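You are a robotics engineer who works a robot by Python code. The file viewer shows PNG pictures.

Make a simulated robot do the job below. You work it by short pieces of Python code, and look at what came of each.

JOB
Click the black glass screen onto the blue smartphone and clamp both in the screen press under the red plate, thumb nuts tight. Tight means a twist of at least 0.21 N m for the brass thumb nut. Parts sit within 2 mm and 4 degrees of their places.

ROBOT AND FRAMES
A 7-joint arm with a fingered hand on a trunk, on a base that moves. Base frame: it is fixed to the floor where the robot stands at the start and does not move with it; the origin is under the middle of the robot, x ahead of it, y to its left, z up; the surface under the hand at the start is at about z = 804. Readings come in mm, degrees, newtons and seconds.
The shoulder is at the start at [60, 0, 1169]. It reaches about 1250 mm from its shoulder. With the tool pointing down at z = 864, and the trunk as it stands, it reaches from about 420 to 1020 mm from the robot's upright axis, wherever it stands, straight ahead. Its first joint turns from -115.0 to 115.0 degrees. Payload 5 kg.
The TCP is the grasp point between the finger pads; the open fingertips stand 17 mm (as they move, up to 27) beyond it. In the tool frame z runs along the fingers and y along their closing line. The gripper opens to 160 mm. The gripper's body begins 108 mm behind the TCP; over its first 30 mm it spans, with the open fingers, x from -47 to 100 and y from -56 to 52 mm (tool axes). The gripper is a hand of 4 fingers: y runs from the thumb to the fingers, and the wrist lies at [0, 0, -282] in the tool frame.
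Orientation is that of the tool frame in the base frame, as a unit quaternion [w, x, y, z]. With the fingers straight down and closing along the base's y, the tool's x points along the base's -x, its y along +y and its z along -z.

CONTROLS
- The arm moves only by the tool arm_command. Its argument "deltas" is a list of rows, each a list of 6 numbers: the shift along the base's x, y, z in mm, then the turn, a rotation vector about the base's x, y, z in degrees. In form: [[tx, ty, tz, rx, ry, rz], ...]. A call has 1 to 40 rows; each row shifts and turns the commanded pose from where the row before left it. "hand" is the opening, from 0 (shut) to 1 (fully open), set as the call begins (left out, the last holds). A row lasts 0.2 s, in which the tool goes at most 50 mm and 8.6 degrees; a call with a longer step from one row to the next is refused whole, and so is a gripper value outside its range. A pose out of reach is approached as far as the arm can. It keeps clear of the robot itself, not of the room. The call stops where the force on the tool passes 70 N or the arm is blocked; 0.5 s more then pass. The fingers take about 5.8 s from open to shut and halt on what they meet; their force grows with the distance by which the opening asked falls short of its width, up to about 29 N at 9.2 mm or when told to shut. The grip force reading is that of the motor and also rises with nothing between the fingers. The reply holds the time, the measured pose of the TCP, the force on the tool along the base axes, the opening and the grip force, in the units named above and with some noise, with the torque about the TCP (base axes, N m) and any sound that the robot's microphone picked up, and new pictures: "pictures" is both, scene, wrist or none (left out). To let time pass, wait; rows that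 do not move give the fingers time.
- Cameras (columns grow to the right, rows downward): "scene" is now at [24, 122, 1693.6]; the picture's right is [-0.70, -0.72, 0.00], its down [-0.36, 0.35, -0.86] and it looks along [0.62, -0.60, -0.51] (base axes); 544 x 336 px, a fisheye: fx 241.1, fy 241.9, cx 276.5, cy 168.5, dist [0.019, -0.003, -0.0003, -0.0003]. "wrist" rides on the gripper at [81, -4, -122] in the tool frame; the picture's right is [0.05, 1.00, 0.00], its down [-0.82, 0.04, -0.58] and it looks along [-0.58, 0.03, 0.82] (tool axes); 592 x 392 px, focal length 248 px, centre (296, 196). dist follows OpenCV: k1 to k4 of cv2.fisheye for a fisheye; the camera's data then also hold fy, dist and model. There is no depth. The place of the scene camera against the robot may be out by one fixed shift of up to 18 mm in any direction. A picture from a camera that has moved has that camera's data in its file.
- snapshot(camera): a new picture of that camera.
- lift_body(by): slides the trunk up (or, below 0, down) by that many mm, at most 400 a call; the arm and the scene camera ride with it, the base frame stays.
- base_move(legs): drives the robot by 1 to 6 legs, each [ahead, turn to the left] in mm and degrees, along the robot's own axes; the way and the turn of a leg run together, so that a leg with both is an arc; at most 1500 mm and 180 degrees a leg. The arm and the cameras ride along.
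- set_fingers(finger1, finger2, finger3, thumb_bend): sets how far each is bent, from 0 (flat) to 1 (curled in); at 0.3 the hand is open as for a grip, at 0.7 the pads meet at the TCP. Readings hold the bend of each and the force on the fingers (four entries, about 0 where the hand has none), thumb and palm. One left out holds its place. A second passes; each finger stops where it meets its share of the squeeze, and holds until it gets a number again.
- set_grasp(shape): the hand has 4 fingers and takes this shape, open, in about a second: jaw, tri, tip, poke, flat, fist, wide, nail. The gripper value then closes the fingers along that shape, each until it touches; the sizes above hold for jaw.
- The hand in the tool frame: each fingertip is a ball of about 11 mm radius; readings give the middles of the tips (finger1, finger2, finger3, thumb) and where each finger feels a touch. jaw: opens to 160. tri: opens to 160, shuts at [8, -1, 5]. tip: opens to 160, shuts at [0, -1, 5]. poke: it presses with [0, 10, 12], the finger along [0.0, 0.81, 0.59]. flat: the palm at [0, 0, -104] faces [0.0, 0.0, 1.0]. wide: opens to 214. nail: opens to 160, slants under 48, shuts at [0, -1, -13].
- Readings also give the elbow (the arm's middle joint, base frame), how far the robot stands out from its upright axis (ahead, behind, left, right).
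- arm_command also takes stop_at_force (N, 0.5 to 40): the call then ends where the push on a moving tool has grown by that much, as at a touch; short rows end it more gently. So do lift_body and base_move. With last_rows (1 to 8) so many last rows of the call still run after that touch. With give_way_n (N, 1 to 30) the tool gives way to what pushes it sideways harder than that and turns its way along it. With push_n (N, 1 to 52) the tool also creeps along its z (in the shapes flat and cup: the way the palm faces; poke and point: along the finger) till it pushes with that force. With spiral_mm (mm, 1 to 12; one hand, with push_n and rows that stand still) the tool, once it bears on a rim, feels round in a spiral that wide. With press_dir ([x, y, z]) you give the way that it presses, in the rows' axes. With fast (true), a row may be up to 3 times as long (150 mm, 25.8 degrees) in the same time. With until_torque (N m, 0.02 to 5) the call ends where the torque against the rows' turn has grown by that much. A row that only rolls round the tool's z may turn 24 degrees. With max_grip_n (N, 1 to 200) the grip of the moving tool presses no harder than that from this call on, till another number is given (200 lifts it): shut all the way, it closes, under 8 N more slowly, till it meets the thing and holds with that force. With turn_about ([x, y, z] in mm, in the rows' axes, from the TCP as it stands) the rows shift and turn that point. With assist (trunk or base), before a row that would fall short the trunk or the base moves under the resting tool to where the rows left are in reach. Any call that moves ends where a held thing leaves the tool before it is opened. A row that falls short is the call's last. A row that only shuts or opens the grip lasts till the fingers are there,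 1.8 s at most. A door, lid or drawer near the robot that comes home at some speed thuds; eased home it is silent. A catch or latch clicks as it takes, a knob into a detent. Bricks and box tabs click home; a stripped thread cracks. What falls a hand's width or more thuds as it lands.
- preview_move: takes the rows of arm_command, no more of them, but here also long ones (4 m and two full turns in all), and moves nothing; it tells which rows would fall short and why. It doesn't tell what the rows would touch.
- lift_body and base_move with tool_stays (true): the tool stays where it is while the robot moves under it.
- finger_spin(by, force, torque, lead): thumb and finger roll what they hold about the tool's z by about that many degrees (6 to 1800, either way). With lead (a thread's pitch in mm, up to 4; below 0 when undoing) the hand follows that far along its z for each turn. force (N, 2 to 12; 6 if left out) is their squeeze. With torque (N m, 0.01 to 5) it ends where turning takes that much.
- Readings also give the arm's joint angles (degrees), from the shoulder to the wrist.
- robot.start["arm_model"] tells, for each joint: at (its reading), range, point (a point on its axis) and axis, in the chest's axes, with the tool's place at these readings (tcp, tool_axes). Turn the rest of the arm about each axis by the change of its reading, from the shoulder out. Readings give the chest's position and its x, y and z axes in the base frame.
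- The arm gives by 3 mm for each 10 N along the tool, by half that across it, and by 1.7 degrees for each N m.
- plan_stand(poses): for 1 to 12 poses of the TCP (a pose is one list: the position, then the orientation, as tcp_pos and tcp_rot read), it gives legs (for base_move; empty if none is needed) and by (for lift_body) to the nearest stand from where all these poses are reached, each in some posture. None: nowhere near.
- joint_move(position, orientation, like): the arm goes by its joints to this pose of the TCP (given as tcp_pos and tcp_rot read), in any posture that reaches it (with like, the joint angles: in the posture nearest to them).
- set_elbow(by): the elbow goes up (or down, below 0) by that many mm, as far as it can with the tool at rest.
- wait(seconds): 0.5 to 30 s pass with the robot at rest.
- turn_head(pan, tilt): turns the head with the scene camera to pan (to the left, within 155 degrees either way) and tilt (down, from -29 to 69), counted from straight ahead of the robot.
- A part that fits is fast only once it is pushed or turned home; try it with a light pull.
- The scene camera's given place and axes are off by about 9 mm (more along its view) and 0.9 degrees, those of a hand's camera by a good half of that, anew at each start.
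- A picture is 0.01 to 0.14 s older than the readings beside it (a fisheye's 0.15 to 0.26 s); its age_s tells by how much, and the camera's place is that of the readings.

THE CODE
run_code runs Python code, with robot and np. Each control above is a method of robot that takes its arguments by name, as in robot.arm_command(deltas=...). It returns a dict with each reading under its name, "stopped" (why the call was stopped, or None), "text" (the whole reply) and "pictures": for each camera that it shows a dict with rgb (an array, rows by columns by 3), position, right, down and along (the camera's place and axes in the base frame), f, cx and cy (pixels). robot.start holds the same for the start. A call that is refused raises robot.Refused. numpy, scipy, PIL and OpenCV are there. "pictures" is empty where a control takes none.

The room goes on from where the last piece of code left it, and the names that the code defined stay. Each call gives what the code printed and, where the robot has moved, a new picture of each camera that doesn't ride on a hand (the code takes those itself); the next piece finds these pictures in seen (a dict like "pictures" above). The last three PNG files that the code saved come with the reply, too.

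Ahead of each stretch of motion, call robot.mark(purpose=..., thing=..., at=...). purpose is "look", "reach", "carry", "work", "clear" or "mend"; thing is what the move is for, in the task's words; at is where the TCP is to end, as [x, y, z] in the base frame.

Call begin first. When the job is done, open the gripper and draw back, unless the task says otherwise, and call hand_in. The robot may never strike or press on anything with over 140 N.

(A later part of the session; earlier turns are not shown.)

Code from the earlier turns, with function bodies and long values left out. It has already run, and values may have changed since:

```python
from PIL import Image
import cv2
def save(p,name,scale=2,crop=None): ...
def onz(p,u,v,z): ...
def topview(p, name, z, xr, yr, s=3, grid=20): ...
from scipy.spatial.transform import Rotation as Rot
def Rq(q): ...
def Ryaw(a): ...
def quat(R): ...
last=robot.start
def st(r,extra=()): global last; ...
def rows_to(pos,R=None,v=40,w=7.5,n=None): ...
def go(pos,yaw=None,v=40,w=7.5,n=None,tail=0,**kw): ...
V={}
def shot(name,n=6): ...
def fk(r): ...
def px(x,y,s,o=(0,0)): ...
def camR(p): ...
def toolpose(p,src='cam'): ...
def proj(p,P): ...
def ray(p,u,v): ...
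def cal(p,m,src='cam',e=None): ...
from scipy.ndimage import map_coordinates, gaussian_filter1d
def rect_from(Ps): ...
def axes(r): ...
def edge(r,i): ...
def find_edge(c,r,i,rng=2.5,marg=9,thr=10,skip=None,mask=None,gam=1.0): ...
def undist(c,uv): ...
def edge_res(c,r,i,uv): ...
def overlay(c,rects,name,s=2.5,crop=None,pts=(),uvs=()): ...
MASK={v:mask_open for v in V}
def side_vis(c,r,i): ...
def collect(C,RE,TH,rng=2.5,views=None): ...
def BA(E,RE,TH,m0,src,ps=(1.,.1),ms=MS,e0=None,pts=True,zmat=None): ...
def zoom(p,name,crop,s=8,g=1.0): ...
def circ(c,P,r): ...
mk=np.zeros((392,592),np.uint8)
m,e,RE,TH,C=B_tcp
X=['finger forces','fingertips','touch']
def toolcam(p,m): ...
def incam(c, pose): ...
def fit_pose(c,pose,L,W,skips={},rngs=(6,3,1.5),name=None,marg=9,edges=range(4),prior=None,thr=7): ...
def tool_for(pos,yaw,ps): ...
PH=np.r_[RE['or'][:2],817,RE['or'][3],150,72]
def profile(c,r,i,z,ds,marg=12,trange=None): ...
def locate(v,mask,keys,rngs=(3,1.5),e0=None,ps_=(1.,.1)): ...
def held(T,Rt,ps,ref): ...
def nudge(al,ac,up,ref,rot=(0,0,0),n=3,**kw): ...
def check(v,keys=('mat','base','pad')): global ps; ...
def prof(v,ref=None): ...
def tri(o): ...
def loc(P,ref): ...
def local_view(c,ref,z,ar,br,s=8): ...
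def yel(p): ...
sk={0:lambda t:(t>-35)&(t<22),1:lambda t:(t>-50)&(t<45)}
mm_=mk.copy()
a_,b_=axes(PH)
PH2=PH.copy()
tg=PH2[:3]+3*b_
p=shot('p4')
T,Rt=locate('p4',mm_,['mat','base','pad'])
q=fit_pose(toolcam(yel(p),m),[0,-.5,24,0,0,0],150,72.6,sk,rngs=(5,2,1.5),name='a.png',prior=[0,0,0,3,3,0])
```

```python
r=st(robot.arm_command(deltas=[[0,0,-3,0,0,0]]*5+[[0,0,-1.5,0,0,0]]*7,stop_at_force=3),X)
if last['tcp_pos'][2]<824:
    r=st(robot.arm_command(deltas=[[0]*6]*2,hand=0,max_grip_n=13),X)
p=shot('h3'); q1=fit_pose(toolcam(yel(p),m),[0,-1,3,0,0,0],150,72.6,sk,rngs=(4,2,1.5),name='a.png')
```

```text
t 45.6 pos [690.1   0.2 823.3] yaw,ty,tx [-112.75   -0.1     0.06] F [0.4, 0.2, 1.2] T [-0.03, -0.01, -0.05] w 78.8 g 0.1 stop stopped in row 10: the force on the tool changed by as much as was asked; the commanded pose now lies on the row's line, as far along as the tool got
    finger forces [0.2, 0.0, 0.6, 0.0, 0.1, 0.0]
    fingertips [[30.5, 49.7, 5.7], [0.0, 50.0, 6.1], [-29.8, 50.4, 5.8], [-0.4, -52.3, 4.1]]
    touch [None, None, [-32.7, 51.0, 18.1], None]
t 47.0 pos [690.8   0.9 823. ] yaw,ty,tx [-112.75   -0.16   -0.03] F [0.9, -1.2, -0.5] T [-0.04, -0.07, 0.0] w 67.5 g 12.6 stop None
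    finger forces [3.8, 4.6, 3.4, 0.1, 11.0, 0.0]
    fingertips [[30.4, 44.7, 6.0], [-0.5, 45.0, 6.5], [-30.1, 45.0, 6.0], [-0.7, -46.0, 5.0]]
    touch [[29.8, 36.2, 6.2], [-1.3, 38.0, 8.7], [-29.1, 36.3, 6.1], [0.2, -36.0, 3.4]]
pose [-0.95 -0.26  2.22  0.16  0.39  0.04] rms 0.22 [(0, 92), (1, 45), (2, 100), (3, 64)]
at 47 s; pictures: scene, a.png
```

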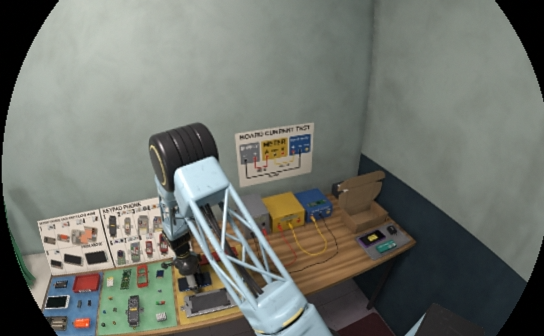

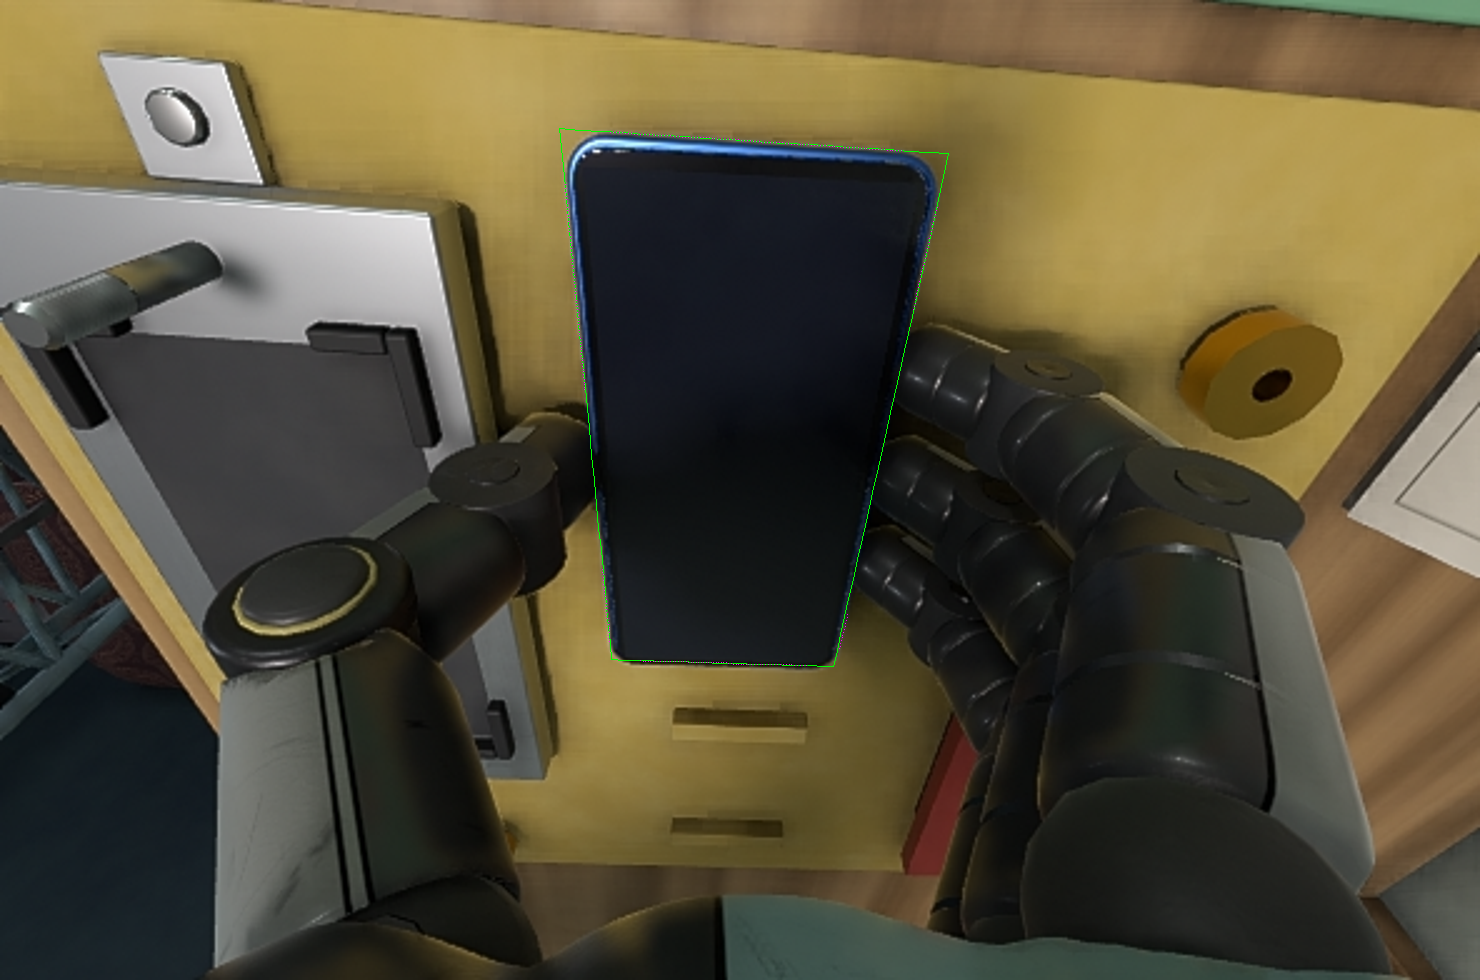

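```python
robot.mark(purpose='carry',thing='blue smartphone',at=[565,3,836])
r=st(robot.arm_command(deltas=[[0,0,1,0,0,0],[0,0,1.5,0,0,0],[0,0,2,0,0,0]]),X)
p=shot('h4'); q2=fit_pose(toolcam(yel(p),m),q1,150,72.6,sk,rngs=(4,2,1.5),name='a.png')
```

```text
t 48.0 pos [690.9   0.2 826.8] yaw,ty,tx [-112.75   -0.1     0.06] F [0.1, 0.1, -1.3] T [-0.01, -0.02, 0.0] w 67.5 g 12.9 stop None
    finger forces [4.0, 4.0, 3.5, 0.0, 11.7, 0.0]
    fingertips [[30.4, 44.7, 6.0], [0.1, 44.7, 6.2], [-30.1, 45.0, 6.0], [-0.7, -46.0, 5.0]]
    touch [[29.5, 35.8, 6.5], [-0.5, 36.4, 5.5], [-29.9, 35.6, 6.1], [-0.6, -35.6, 4.2]]
pose [-0.93 -0.37  2.2   0.01  0.28  0.05] rms 0.21 [(0, 92), (1, 45), (2, 100), (3, 64)]
at 48 s; pictures: scene, a.png
```

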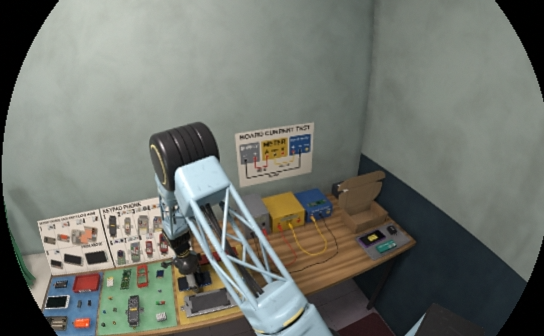

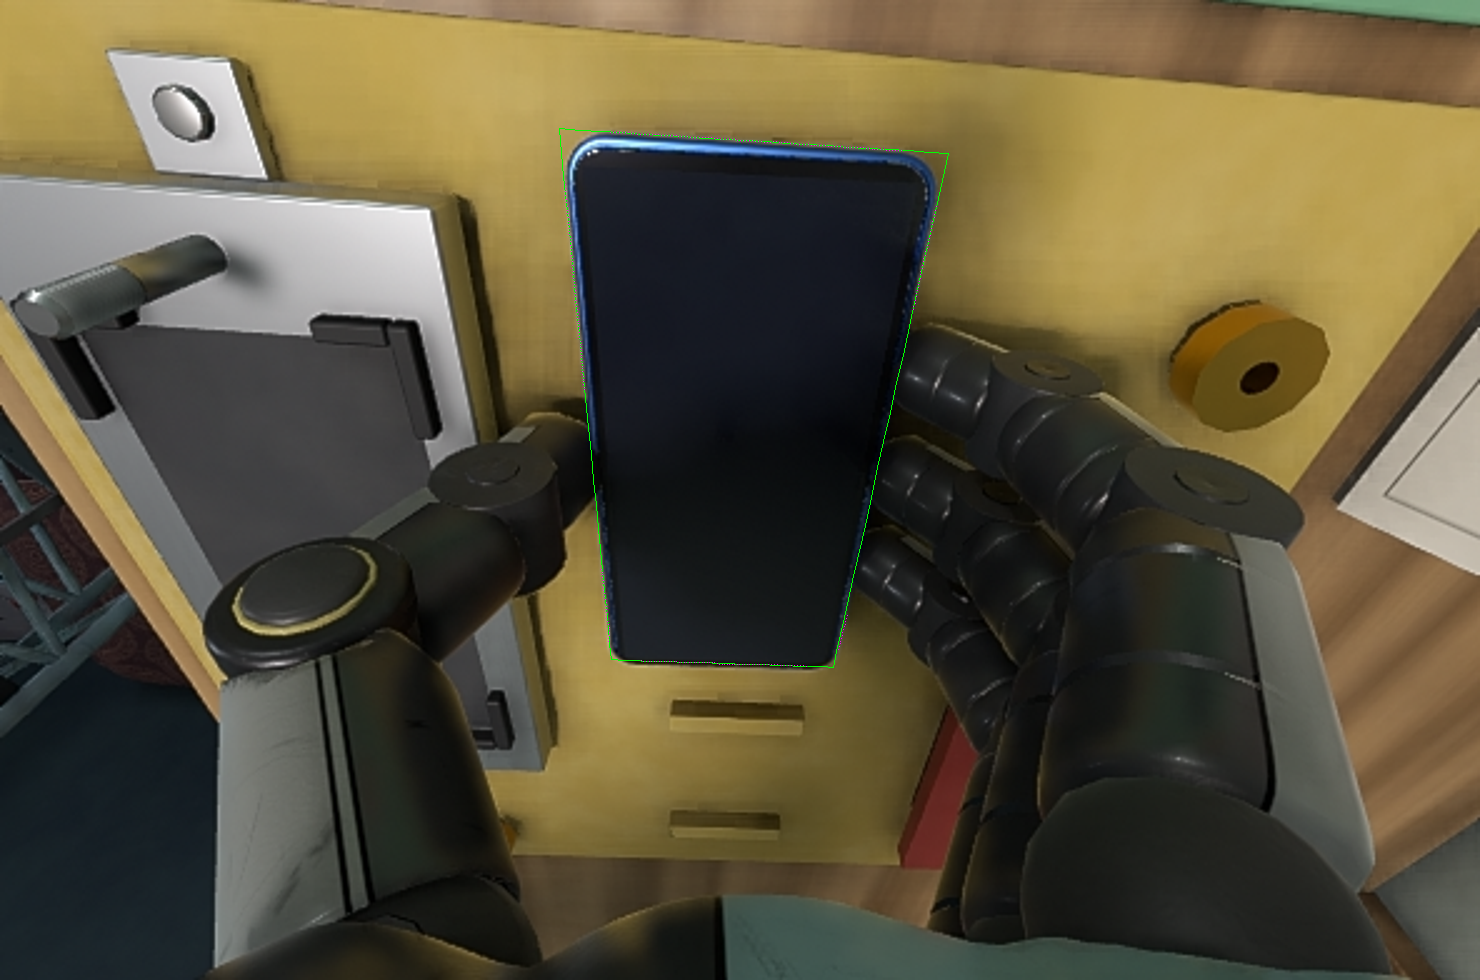

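```python
from scipy.interpolate import PchipInterpolator
def path(wps,R=None,n=12,rot_span=(0,1),**kw):
    P=np.vstack([last['tcp_pos'],wps]).astype(float); s=np.r_[0,np.cumsum(np.linalg.norm(np.diff(P,axis=0),axis=1))]; s/=s[-1]
    t=np.linspace(0,1,n+1); u=.25*t+.75*(3*t*t-2*t**3); Q=PchipInterpolator(s,P)(u)
    rv=np.zeros(3) if R is None else ((Ryaw(R) if np.isscalar(R) else R)*Rq(last['tcp_rot']).inv()).as_rotvec(degrees=True)
    f=np.clip((t-rot_span[0])/(rot_span[1]-rot_span[0]),0,1)
    rows=np.hstack([np.diff(Q,axis=0),np.diff(f)[:,None]*rv]).tolist()
    return st(robot.arm_command(deltas=rows,**kw))
def wpose(v): T,Rt=toolpose(V[v],'tcp'); return T+e[v][:3],Rot.from_rotvec(e[v][3:],degrees=True)*Rt
qq=fit_pose(toolcam(yel(V['p2']),m),[1,-1,24,0,0,0],150,72.6,sk,rngs=(4,2,1.5)); held(*wpose('p2'),qq,PH)
PR=RE['pad'].copy(); PR[3]=66.33; pa,pb=axes(PR)
pw=lambda a,b,z: np.r_[(PR[:3]+a*pa+b*pb)[:2],z]
q=q2.copy(); q[3:5]=0
T,Rt=tool_for(pw(0,0,841),PR[3]-180,q); T=T-[.7,-.2,0]
path([pw(44,115,838),pw(22,95,849),pw(3,50,849),T],Rt,n=14)
p=shot('h5'); mk4=np.zeros((392,592),np.uint8)
cv2.fillPoly(mk4,[np.array([(75,392),(78,235),(135,205),(170,178),(225,160),(220,45),(382,55),(368,125),(445,137),(525,195),(560,392)])],1)
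T,Rt=locate('h5',mk4,['mat','base','plate']); held(T,Rt,q,PR); print([last.get(k) for k in X])
overlay(C['h5'],[RE['plate'],RE['base'],RE['mat'],RE['pad']],'a.png',2.5)
```

```text
pose [ 1.32 -1.99 23.84 -0.54  0.95 -0.04] rms 0.22 [(0, 89), (1, 45), (2, 100), (3, 58)]
held at [699.81  -1.21 820.24] along,across,up [ 0.46 -0.43  3.24] rot about a,b,z [-0.49  0.76  0.03]
t 51.3 pos [562.9   2.2 845.3] yaw,ty,tx [-113.83    0.03   -0.16] F [-0.4, -0.2, -1.4] T [-0.01, -0.02, 0.0] w 67.5 g 12.6 stop None
locate h5 [ 0.33  0.67 -1.29 -0.04 -0.41  0.11] cost 115.5 [('mat', 1, 117), ('base', 0, 93), ('base', 1, 89), ('plate', 0, 52), ('plate', 1, 51)]
held at [562.53   2.15 841.81] along,across,up [-1.58 -2.54 23.41] rot about a,b,z [-0.42 -0.03 -0.09]
[[4.1, 4.0, 3.6, 0.0, 11.8, 0.0], [[30.4, 44.7, 6.0], [0.1, 44.7, 6.2], [-30.1, 45.0, 6.0], [-0.7, -46.0, 5.0]], [[30.2, 35.8, 6.4], [0.5, 36.2, 5.6], [-30.1, 35.4, 6.4], [0.4, -36.0, 2.6]]]
at 51 s; pictures: scene, a.png
```

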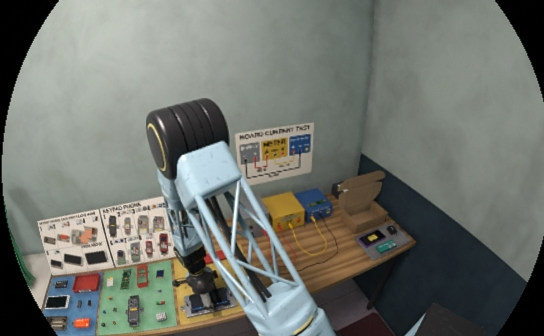

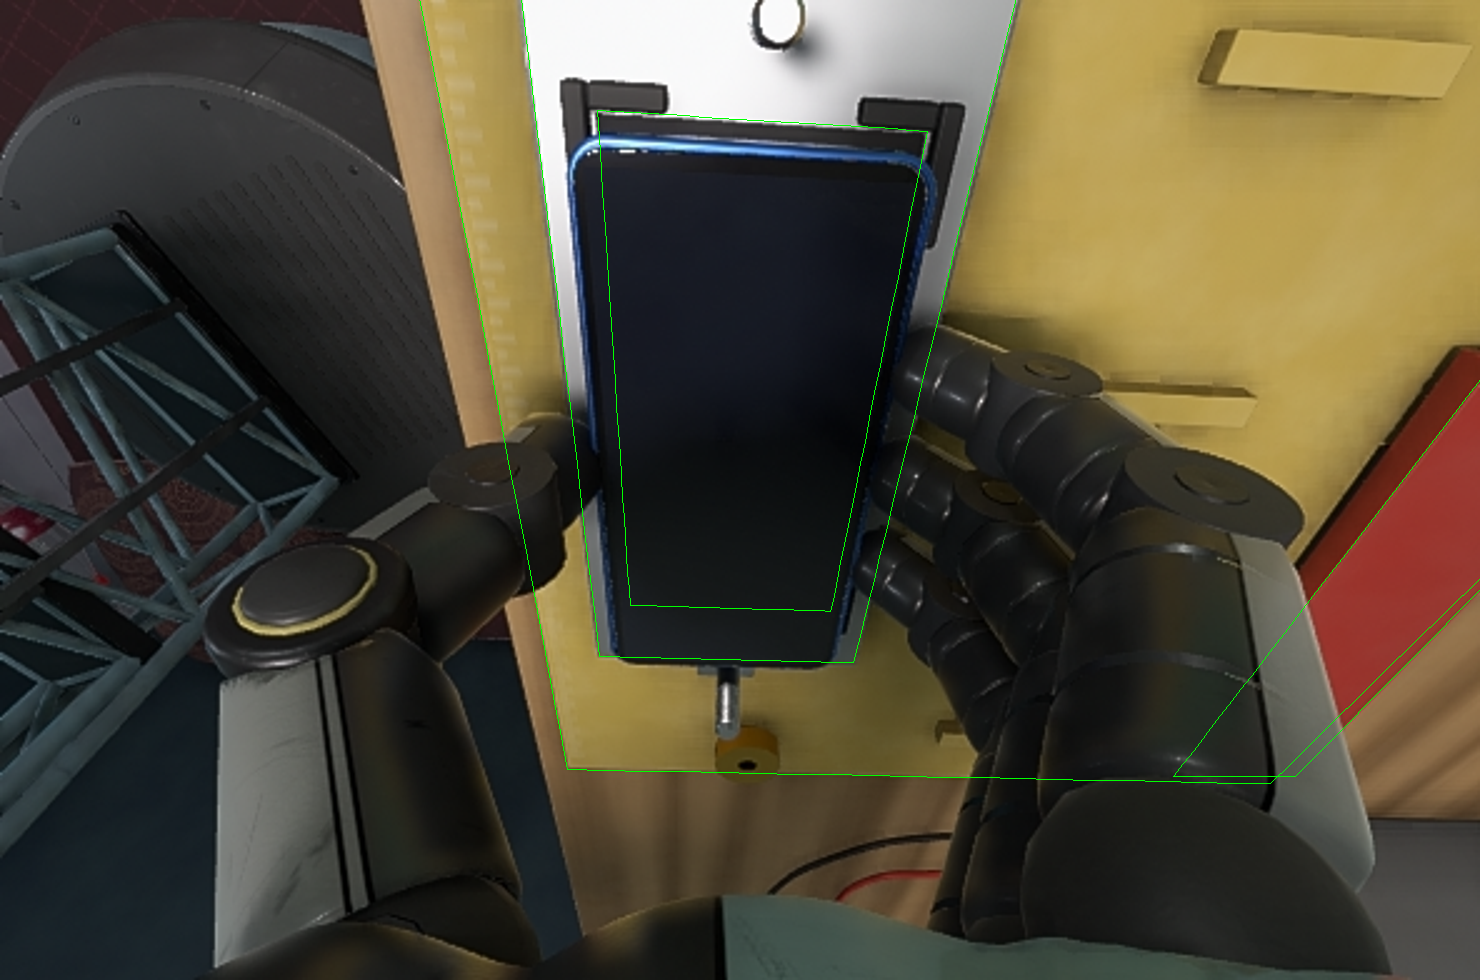

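```python
mk4=np.zeros((392,592),np.uint8)
cv2.fillPoly(mk4,[np.array([(75,392),(78,235),(135,205),(170,178),(225,160),(222,51),(380,59),(368,125),(445,137),(525,195),(560,392),(380,392),(372,290),(340,272),(235,268),(195,260),(195,392)]),np.array([(280,260),(316,260),(316,320),(280,320)])],1)
def chk(v,new=True):
    if new: shot(v)
    T,Rt=locate(v,mk4,['mat','base','pad']); P,R=held(T,Rt,q,PR); overlay(C[v],[RE['base'],RE['mat'],RE['pad']],'a.png',2.5); return loc(P,PR)-[.45,-.1,0]
d=chk('h5',False); print(d)
r=nudge(-d[0]*.8,-d[1]*.7,-6,PR,n=4,stop_at_force=3); d=chk('h6'); print(d)
```

```text
locate h5 [ 0.72  1.08 -1.36 -0.16 -0.    0.08] cost 23.6 [('mat', 1, 148), ('mat', 3, 77), ('base', 0, 92), ('base', 1, 92), ('pad', 2, 35)]
held at [562.9    2.56 841.75] along,across,up [-1.06 -2.36 23.36] rot about a,b,z [-0.1  -0.3  -0.12]
[ -1.51  -2.26 841.75]
t 52.5 pos [566.5   3.9 836.4] yaw,ty,tx [-113.83    0.03   -0.16] F [-0.1, -0.3, -1.7] T [-0.01, -0.01, 0.04] w 67.5 g 13.1 stop None
    finger forces [4.9, 4.1, 3.6, 0.0, 11.9, 0.0]
    fingertips [[30.4, 44.7, 6.0], [0.1, 44.7, 6.2], [-30.1, 45.0, 6.0], [-0.7, -46.0, 5.0]]
    touch [[31.3, 37.9, 6.7], [0.1, 35.9, 6.6], [-30.5, 36.3, 6.3], [0.1, -35.8, 4.3]]
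locate h6 [ 0.74  0.04 -0.31  0.09  0.32 -0.02] cost 93.0 [('mat', 0, 39), ('mat', 1, 157), ('mat', 3, 77), ('base', 0, 94), ('base', 1, 116), ('base', 3, 33)]
held at [566.52   3.23 833.9 ] along,across,up [ 1.01  0.68 15.5 ] rot about a,b,z [ 0.3  -0.2  -0.22]
[  0.56   0.78 833.9 ]
at 53 s; pictures: scene, a.png
```

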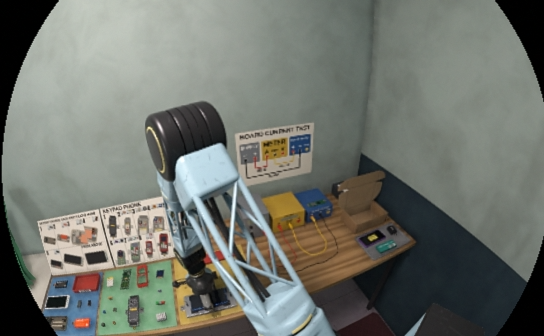

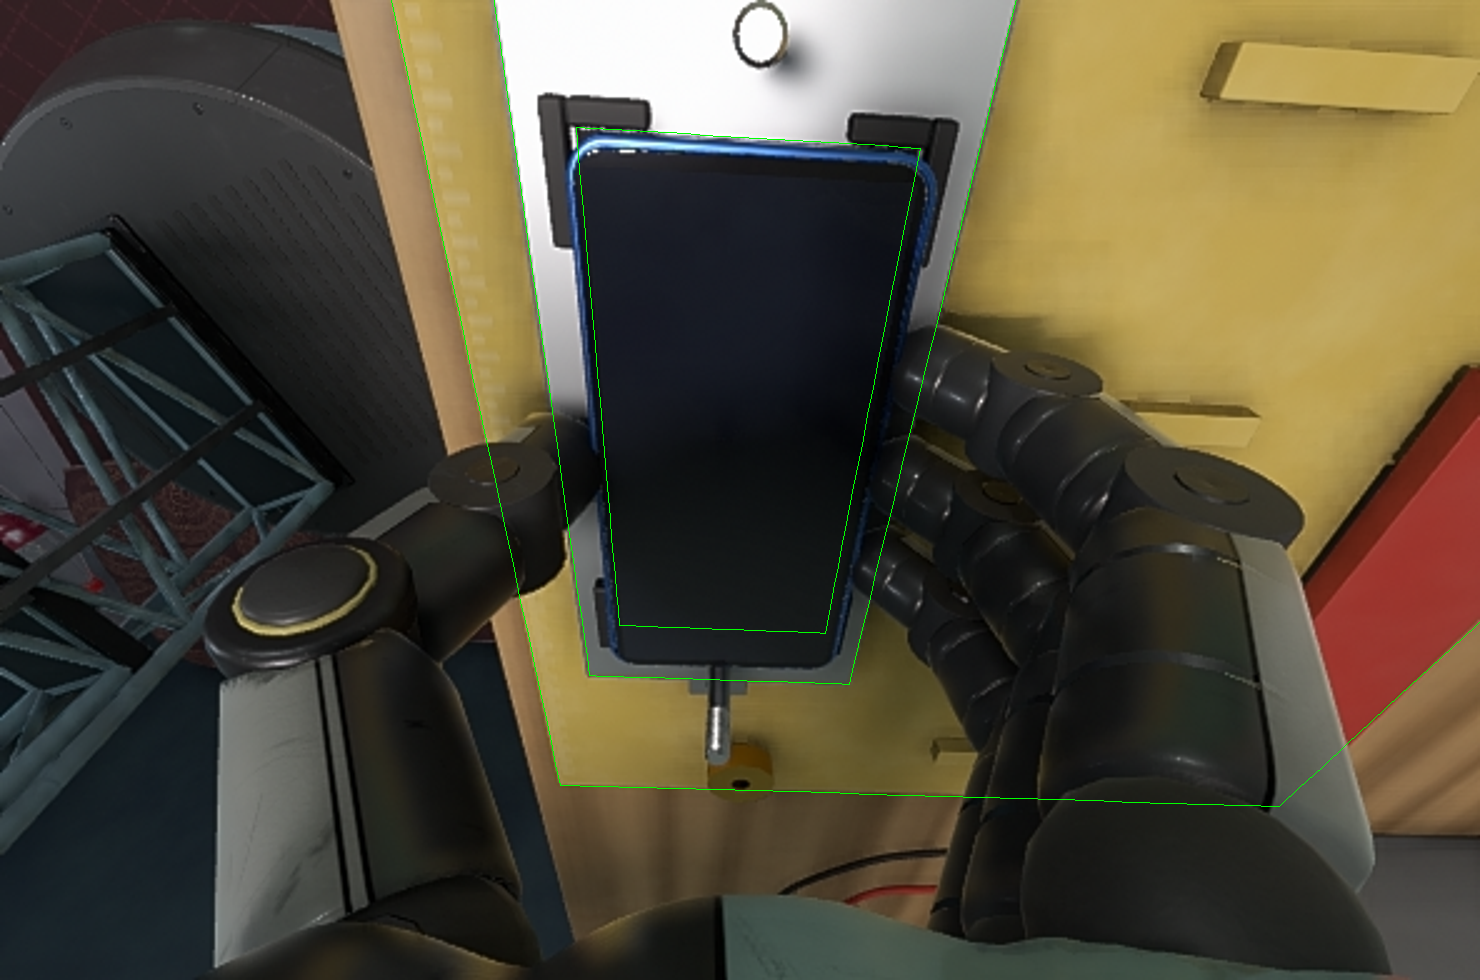

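```python
def edge_at(c,r,i,z,ds,tr,ch=None):
    pr=profile(c,r,i,z,ds,trange=tr)
    if pr is None: return np.nan
    g=np.linalg.norm(gaussian_filter1d(pr,3,axis=0,order=1),axis=1); return round(float(ds[3+np.argmax(g[3:-3])]),2)
BR=np.r_[PR[:2],822,PR[3],161,82]; dd=np.arange(-2.5,2.51,.1)
def brk(v):
    c=C[v]; print(v,'cam',loc(c['position'],PR),'+b',edge_at(c,BR,0,822,dd,(70,79)),'-b',edge_at(c,BR,1,822,dd,(60,79)),'-b far',edge_at(c,BR,1,822,dd,(-78,-56)),'+a',edge_at(c,BR,2,822,dd,(23,39)),edge_at(c,BR,2,822,dd,(-39,-23)))
for v in ('v1','v2','h5','h6'): brk(v)
RE_all=dict(RE)
mk4[:, 430:]=1
d=chk('h6',False); print(d); brk('h6')
```

```text
v1 cam [ 113.45  -27.58 1203.72] +b 1.0 -b 0.7 -b far 0.9 +a 0.5 0.4
v2 cam [ 128.08   67.12 1137.86] +b 0.8 -b 1.2 -b far 1.4 +a 0.6 0.7
h5 cam [ 88.16  -6.83 973.01] +b 0.9 -b 1.4 -b far 2.1 +a 0.5 0.5
h6 cam [ 90.    -2.72 965.34] +b 0.9 -b 1.2 -b far 1.5 +a 0.1 0.2
locate h6 [ 1.08  1.16  0.18 -0.21 -0.01  0.11] cost 28.9 [('mat', 1, 158), ('mat', 3, 78), ('base', 0, 93), ('base', 1, 116), ('base', 3, 29)]
held at [566.87   4.34 834.39] along,across,up [ 2.17  0.56 15.99] rot about a,b,z [-0.13 -0.35 -0.09]
[  1.72   0.66 834.39]
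h6 cam [ 91.48  -4.01 965.57] +b 0.9 -b 1.4 -b far 1.4 +a 1.3 1.3
at 53 s; pictures: a.png
```

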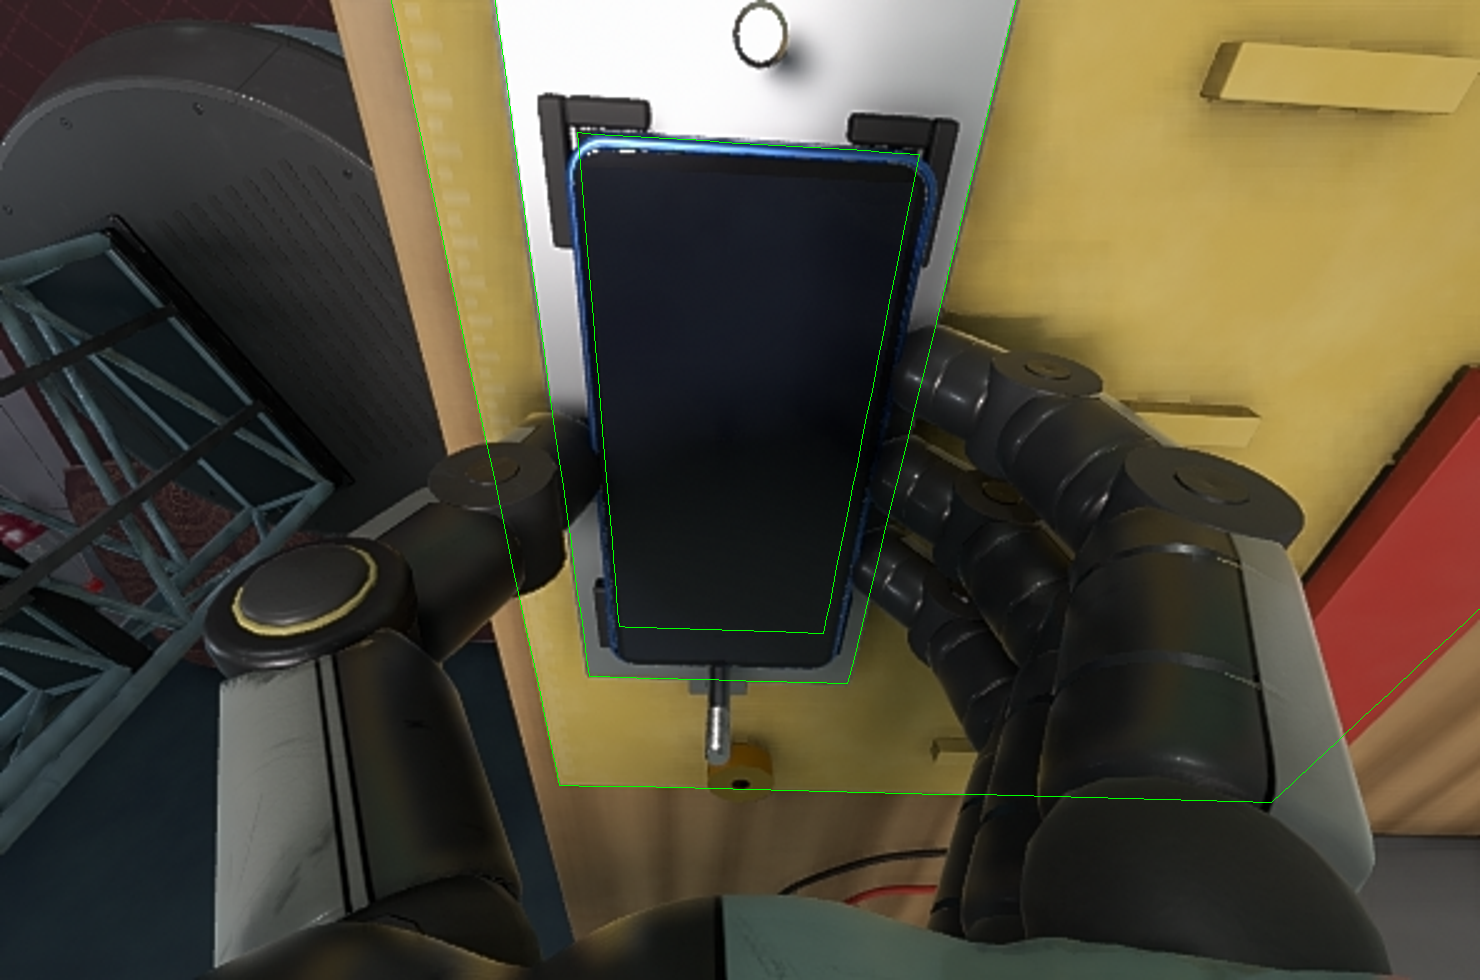

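```python
RE['br']=np.r_[pw(0,-.2,822),PR[3],162,84.2]
_collect=collect
def collect(C,RE,TH,rng=2.5,views=None):
    E=_collect(C,{k:r for k,r in RE.items() if k!='br'},TH,rng,views)
    if 'br' in RE:
        for v in (views or C):
            for i in range(4):
                for sg in(1,-1):
                    lo=55 if i<2 else 23
                    uv=find_edge(C[v],RE['br'],i,rng,3,thr=12,skip=lambda t:sg*t<lo,mask=MASK[v])
                    if len(uv)>5: E.append((v,'br',i,False,uv))
    return E
def chk(v,new=True):
    if new: shot(v)
    T,Rt=locate(v,mk4,['mat','base','br']); P,R=held(T,Rt,q,PR); overlay(C[v],[RE['base'],RE['mat'],RE['br']],'a.png',2.5); return loc(P,PR)-[.45,-.25,0]
d=chk('h6',False); print(d)
r=nudge(-d[0]*.8,-d[1]*.7,-.4,PR,n=2); d=chk('h7'); print(d)
```

```text
locate h6 [ 0.72  0.42 -0.02 -0.13 -0.03  0.07] cost 45.9 [('mat', 1, 158), ('mat', 3, 78), ('base', 0, 94), ('base', 1, 116), ('base', 3, 29), ('br', 0, 6), ('br', 1, 30), ('br', 2, 28), ('br', 2, 28)]
held at [566.51   3.6  834.19] along,across,up [ 1.35  0.52 15.79] rot about a,b,z [-0.11 -0.26 -0.14]
[  0.9    0.77 834.19]
t 53.4 pos [565.6   4.3 836.8] yaw,ty,tx [-113.83   -0.06   -0.1 ] F [0.2, -1.2, -0.8] T [0.0, -0.06, -0.05] w 67.5 g 12.8 stop None
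    finger forces [5.0, 4.5, 3.5, 0.0, 11.8, 0.0]
    fingertips [[30.4, 44.7, 6.0], [0.1, 44.7, 6.2], [-30.1, 45.0, 6.0], [-0.7, -46.0, 5.0]]
    touch [[31.3, 37.0, 7.9], [-0.2, 37.1, 7.5], [-30.0, 35.9, 6.1], [-0.3, -35.9, 4.0]]
locate h7 [ 0.69 -0.19 -1.   -0.14 -0.05  0.09] cost 58.1 [('mat', 1, 156), ('mat', 3, 77), ('base', 0, 94), ('base', 1, 115), ('base', 3, 29), ('br', 0, 29), ('br', 1, 30), ('br', 2, 28), ('br', 2, 28)]
held at [565.58   3.39 833.61] along,across,up [ 0.78 -0.24 15.21] rot about a,b,z [-0.2  -0.17 -0.12]
[  0.33   0.01 833.61]
at 53 s; pictures: scene, a.png
```

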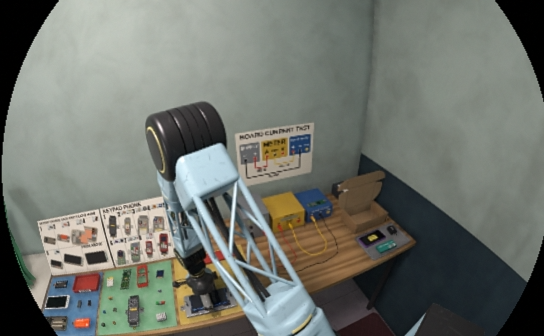

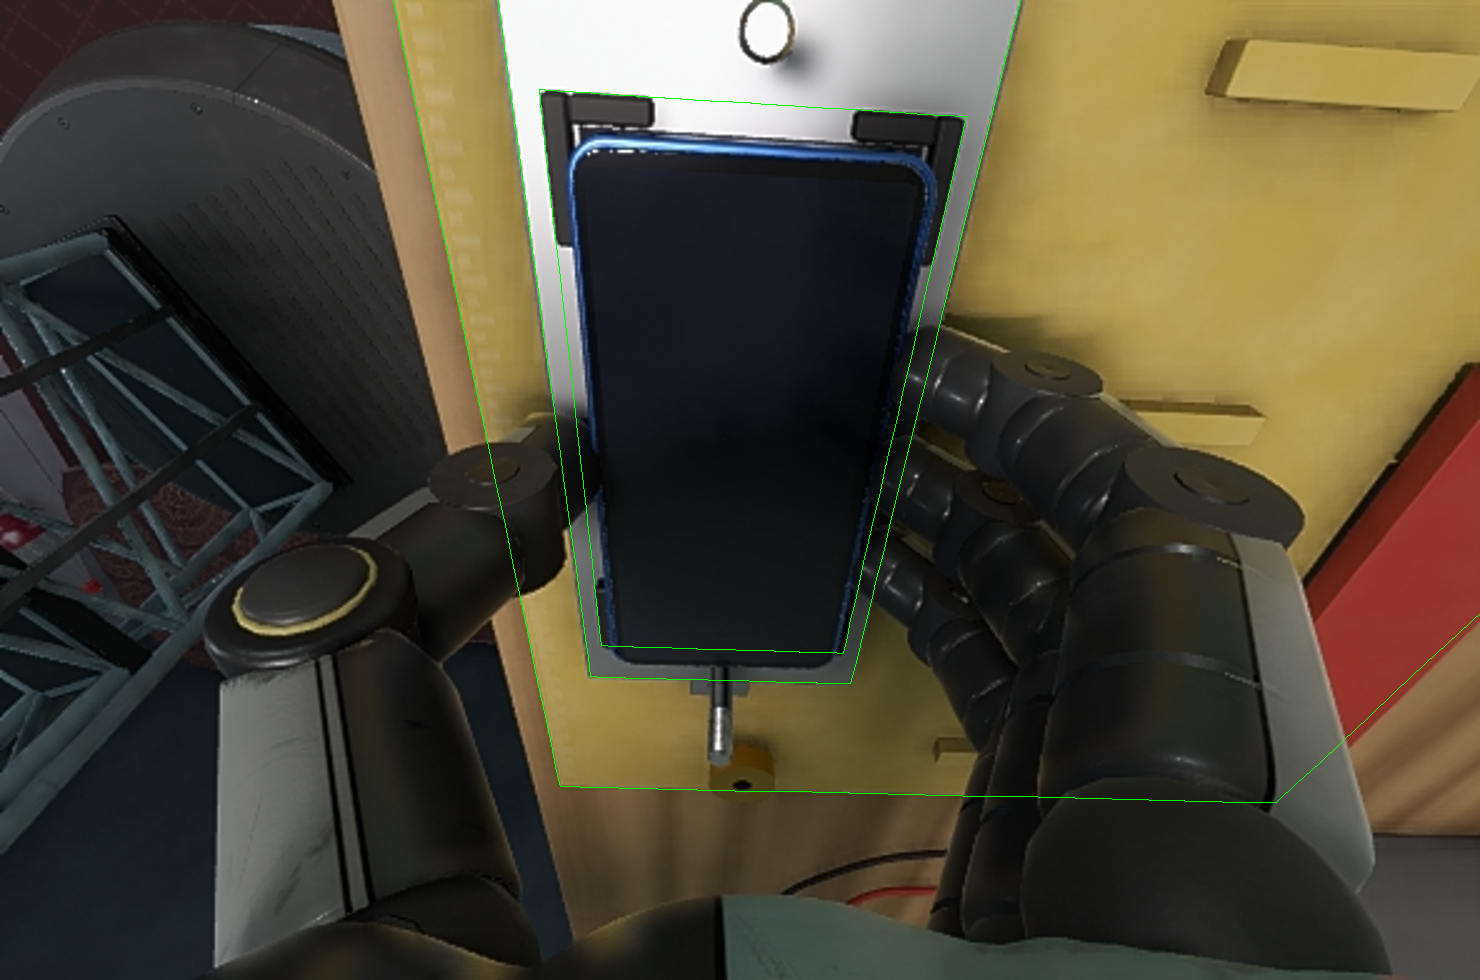

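```python
r=st(robot.arm_command(deltas=[[0]*6],hand=0.5),X)
p=shot('h8'); T,Rt=locate('h8',mk4,['mat','base','br']); save(p,'a.png',2)
Image.fromarray(np.hstack([local_view(C['p2'],PH,819.7,(-90,90),(-50,50),6),local_view(C['h8'],PR,826.4,(-90,90),(-50,50),6)])).save('b.png')
```

```text
t 54.6 pos [565.4   4.3 836.9] yaw,ty,tx [-113.83    0.     -0.  ] F [-0.4, 0.0, 0.9] T [-0.01, -0.01, -0.03] w 78.6 g 0.0 stop None
    finger forces [0.1, 0.1, 0.0, 0.1, 0.0, 0.0]
    fingertips [[30.3, 51.2, 5.0], [0.0, 50.4, 6.1], [-30.2, 49.2, 5.9], [0.6, -51.9, 4.3]]
    touch None
locate h8 [ 0.54 -0.11 -0.98 -0.26 -0.    0.07] cost 55.3 [('mat', 1, 157), ('mat', 3, 77), ('base', 0, 94), ('base', 1, 114), ('base', 3, 29), ('br', 0, 30), ('br', 1, 30), ('br', 2, 28), ('br', 2, 28)]
at 55 s; pictures: scene, a.png, b.png
```

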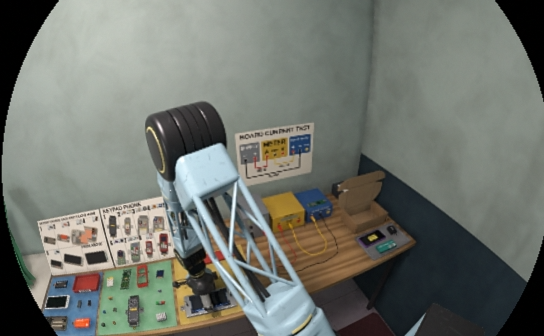

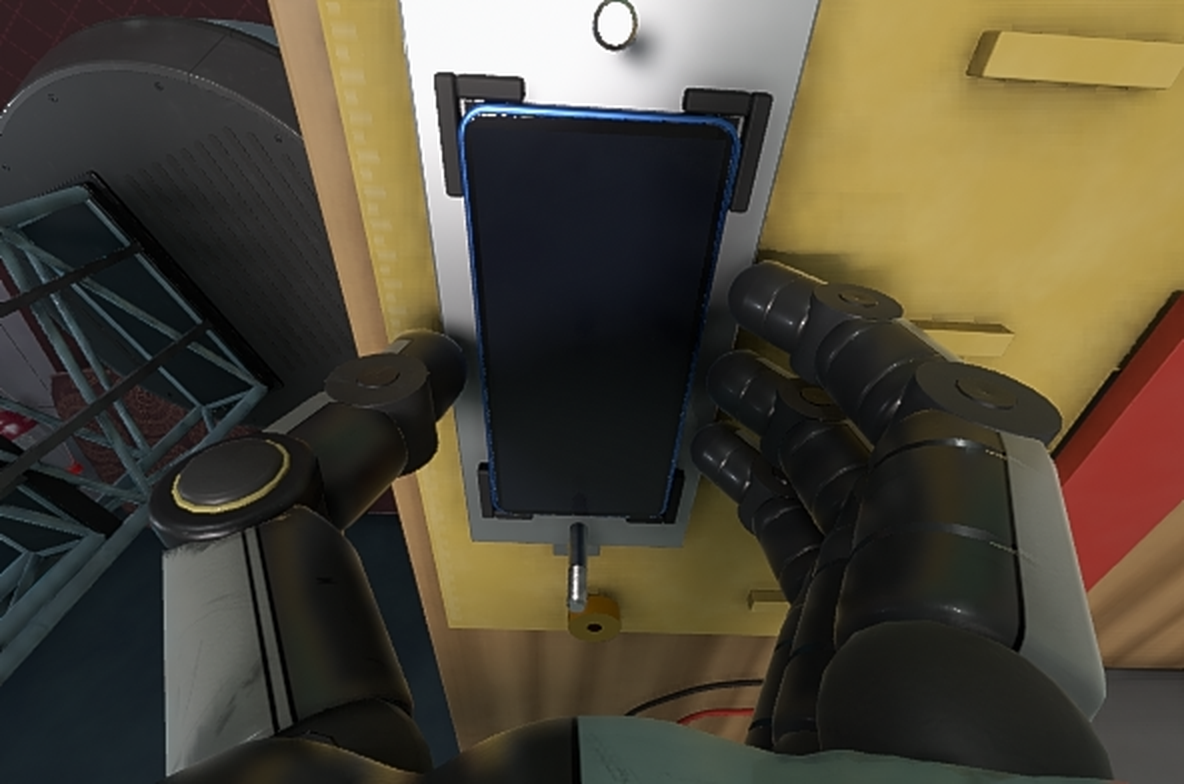

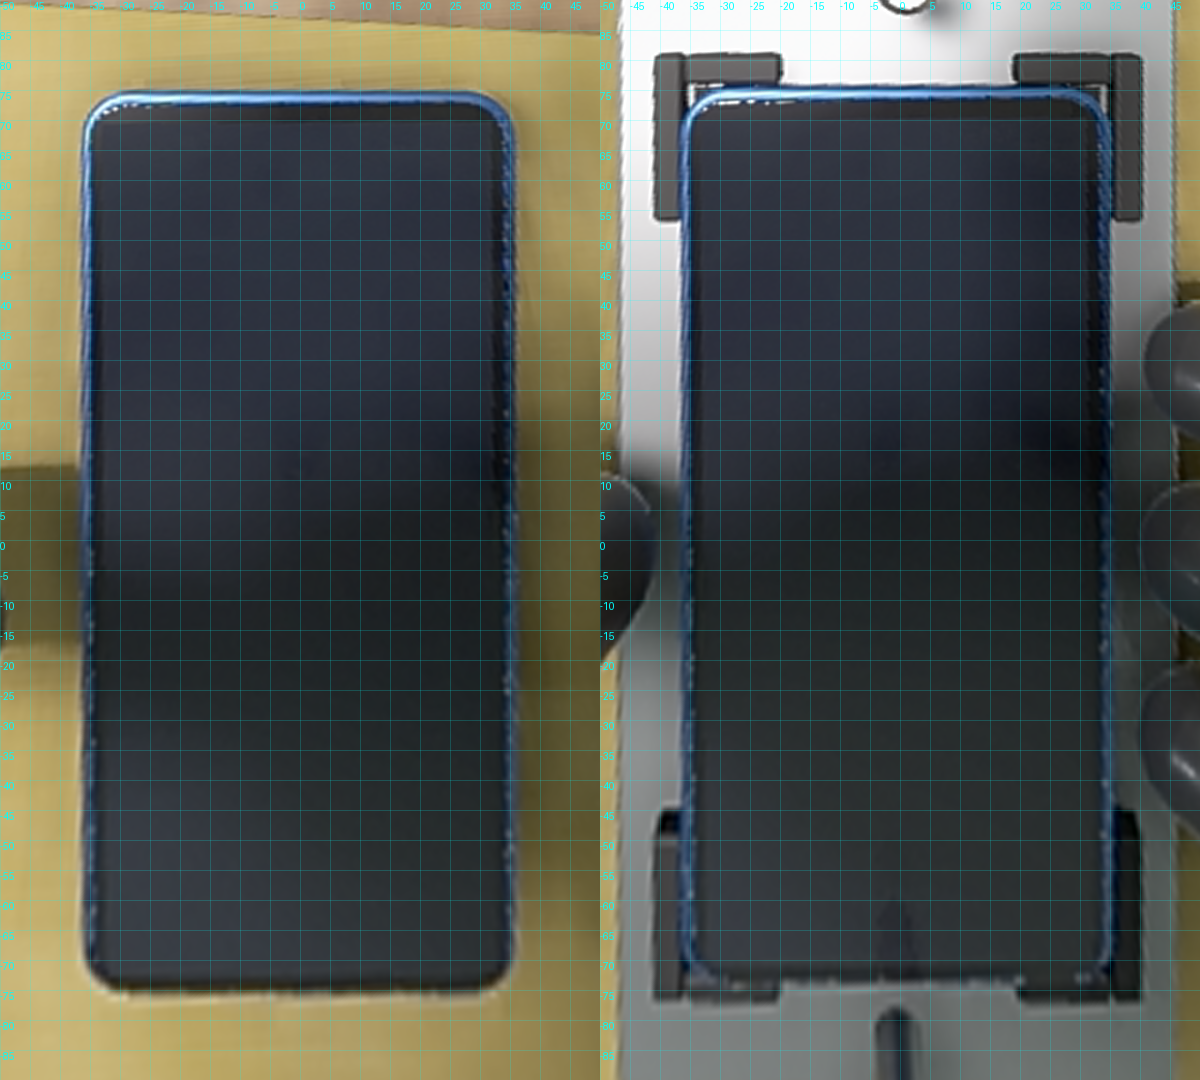

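```python
PL=RE['plate'].copy()
robot.mark(purpose='clear',thing='blue smartphone',at=[566,4,860])
st(robot.arm_command(deltas=[[0,0,5,0,0,0],[0,0,9,0,0,0],[1,0,9,0,0,0]]))
robot.mark(purpose='reach',thing='red plate',at=[752,-159,823])
path([[610,-30,880],[725,-135,875],[751,-159,848]],PL[3]-180,n=10,hand=0.48)
p=shot('r1'); mk5=mk.copy(); mk5[120:,335:]=1; mk5[150:250,:245]=1
T,Rt=locate('r1',mk5,['mat','plate','base']); print(loc(T,PL))
overlay(C['r1'],[RE['base'],RE['mat'],RE['plate']],'a.png',2.5)
```

```text
t 55.5 pos [566.2   2.9 860.6] yaw,ty,tx [-113.67    0.     -0.  ] F [0.2, 0.3, -0.9] T [-0.03, 0.03, 0.02] w 79.2 g 0.1 stop None
t 58.0 pos [ 748.5 -159.5  847.9] yaw,ty,tx [-111.76    0.03    0.25] F [0.0, -0.6, -0.3] T [0.0, 0.04, 0.02] w 76.5 g 0.0 stop None
locate r1 [-0.25 -1.02 -0.67 -0.03  0.18 -0.01] cost 27.7 [('mat', 0, 89), ('mat', 3, 112), ('plate', 0, 147), ('plate', 1, 194), ('plate', 3, 50)]
[ -2.55  -3.02 847.23]
at 58 s; pictures: scene, a.png
```

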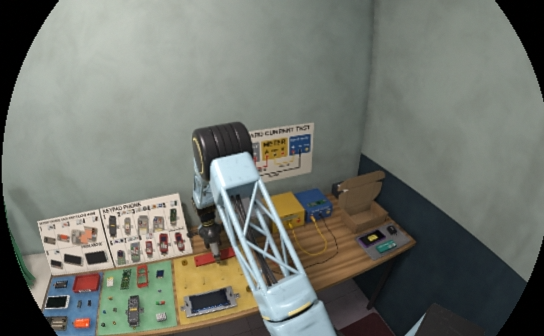

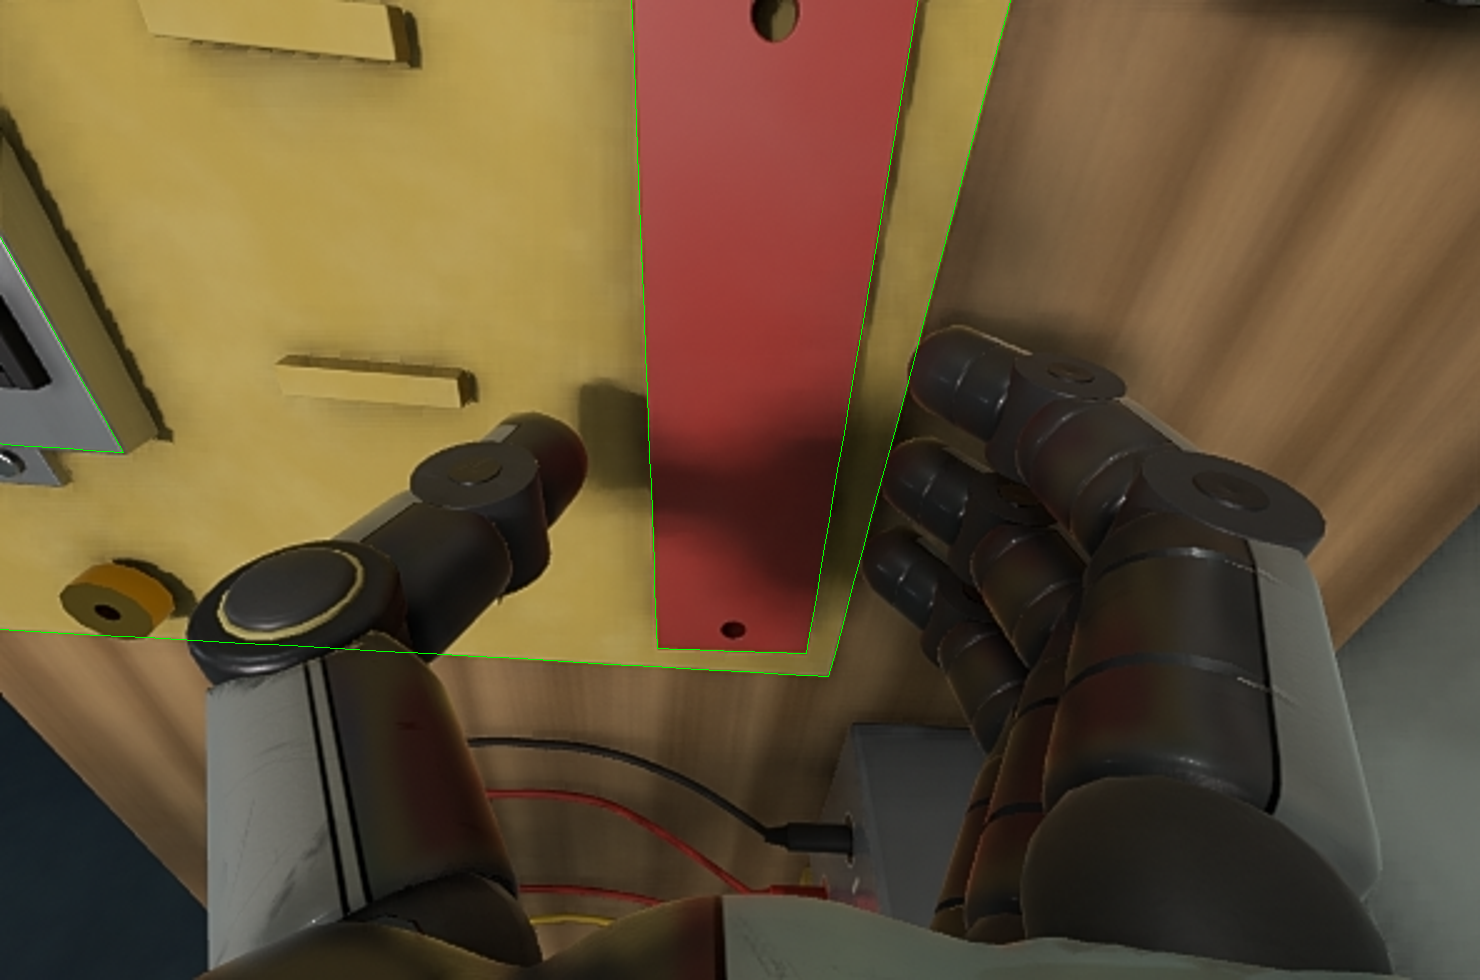

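```python
a3,b3=axes(PL); dl=(4.5*a3+3.0*b3)/4
r=st(robot.arm_command(deltas=[[dl[0],dl[1],-4.5,0,0,.06]]*4+[[0,0,-1.5,0,0,0]]*10,stop_at_force=3,hand=0.43),X)
if last['tcp_pos'][2]<824.5:
    r=st(robot.arm_command(deltas=[[0]*6]*2,hand=0,max_grip_n=20),X)
p=shot('r2'); save(p,'a.png',2)
```

```text
t 60.6 pos [ 756.5 -155.7  822.2] yaw,ty,tx [-111.19    0.     -0.  ] F [0.2, -0.7, 0.0] T [-0.01, -0.03, 0.0] w 69.1 g 0.0 stop stopped in row 11: the force on the tool changed by as much as was asked; the commanded pose now lies on the row's line, as far along as the tool got
    finger forces [0.0, 0.0, 0.3, 0.0, 0.0, 0.0]
    fingertips [[30.1, 44.5, 5.7], [-0.5, 44.8, 5.8], [-30.3, 45.6, 6.4], [0.3, -47.6, 3.7]]
    touch None
t 62.4 pos [ 756.6 -154.1  822.5] yaw,ty,tx [-111.19    0.     -0.  ] F [0.1, -0.8, 0.8] T [-0.09, -0.11, -0.01] w 52.4 g 20.0 stop None
    finger forces [6.8, 6.9, 7.1, 0.0, 19.6, 0.0]
    fingertips [[30.0, 34.4, 6.4], [0.0, 34.5, 5.8], [-30.3, 35.0, 6.2], [-0.2, -39.8, 3.9]]
    touch [[29.5, 27.2, 6.1], [0.0, 26.8, 6.3], [-30.2, 27.7, 7.9], [-0.3, -30.6, 4.9]]
at 62 s; pictures: scene, a.png
```

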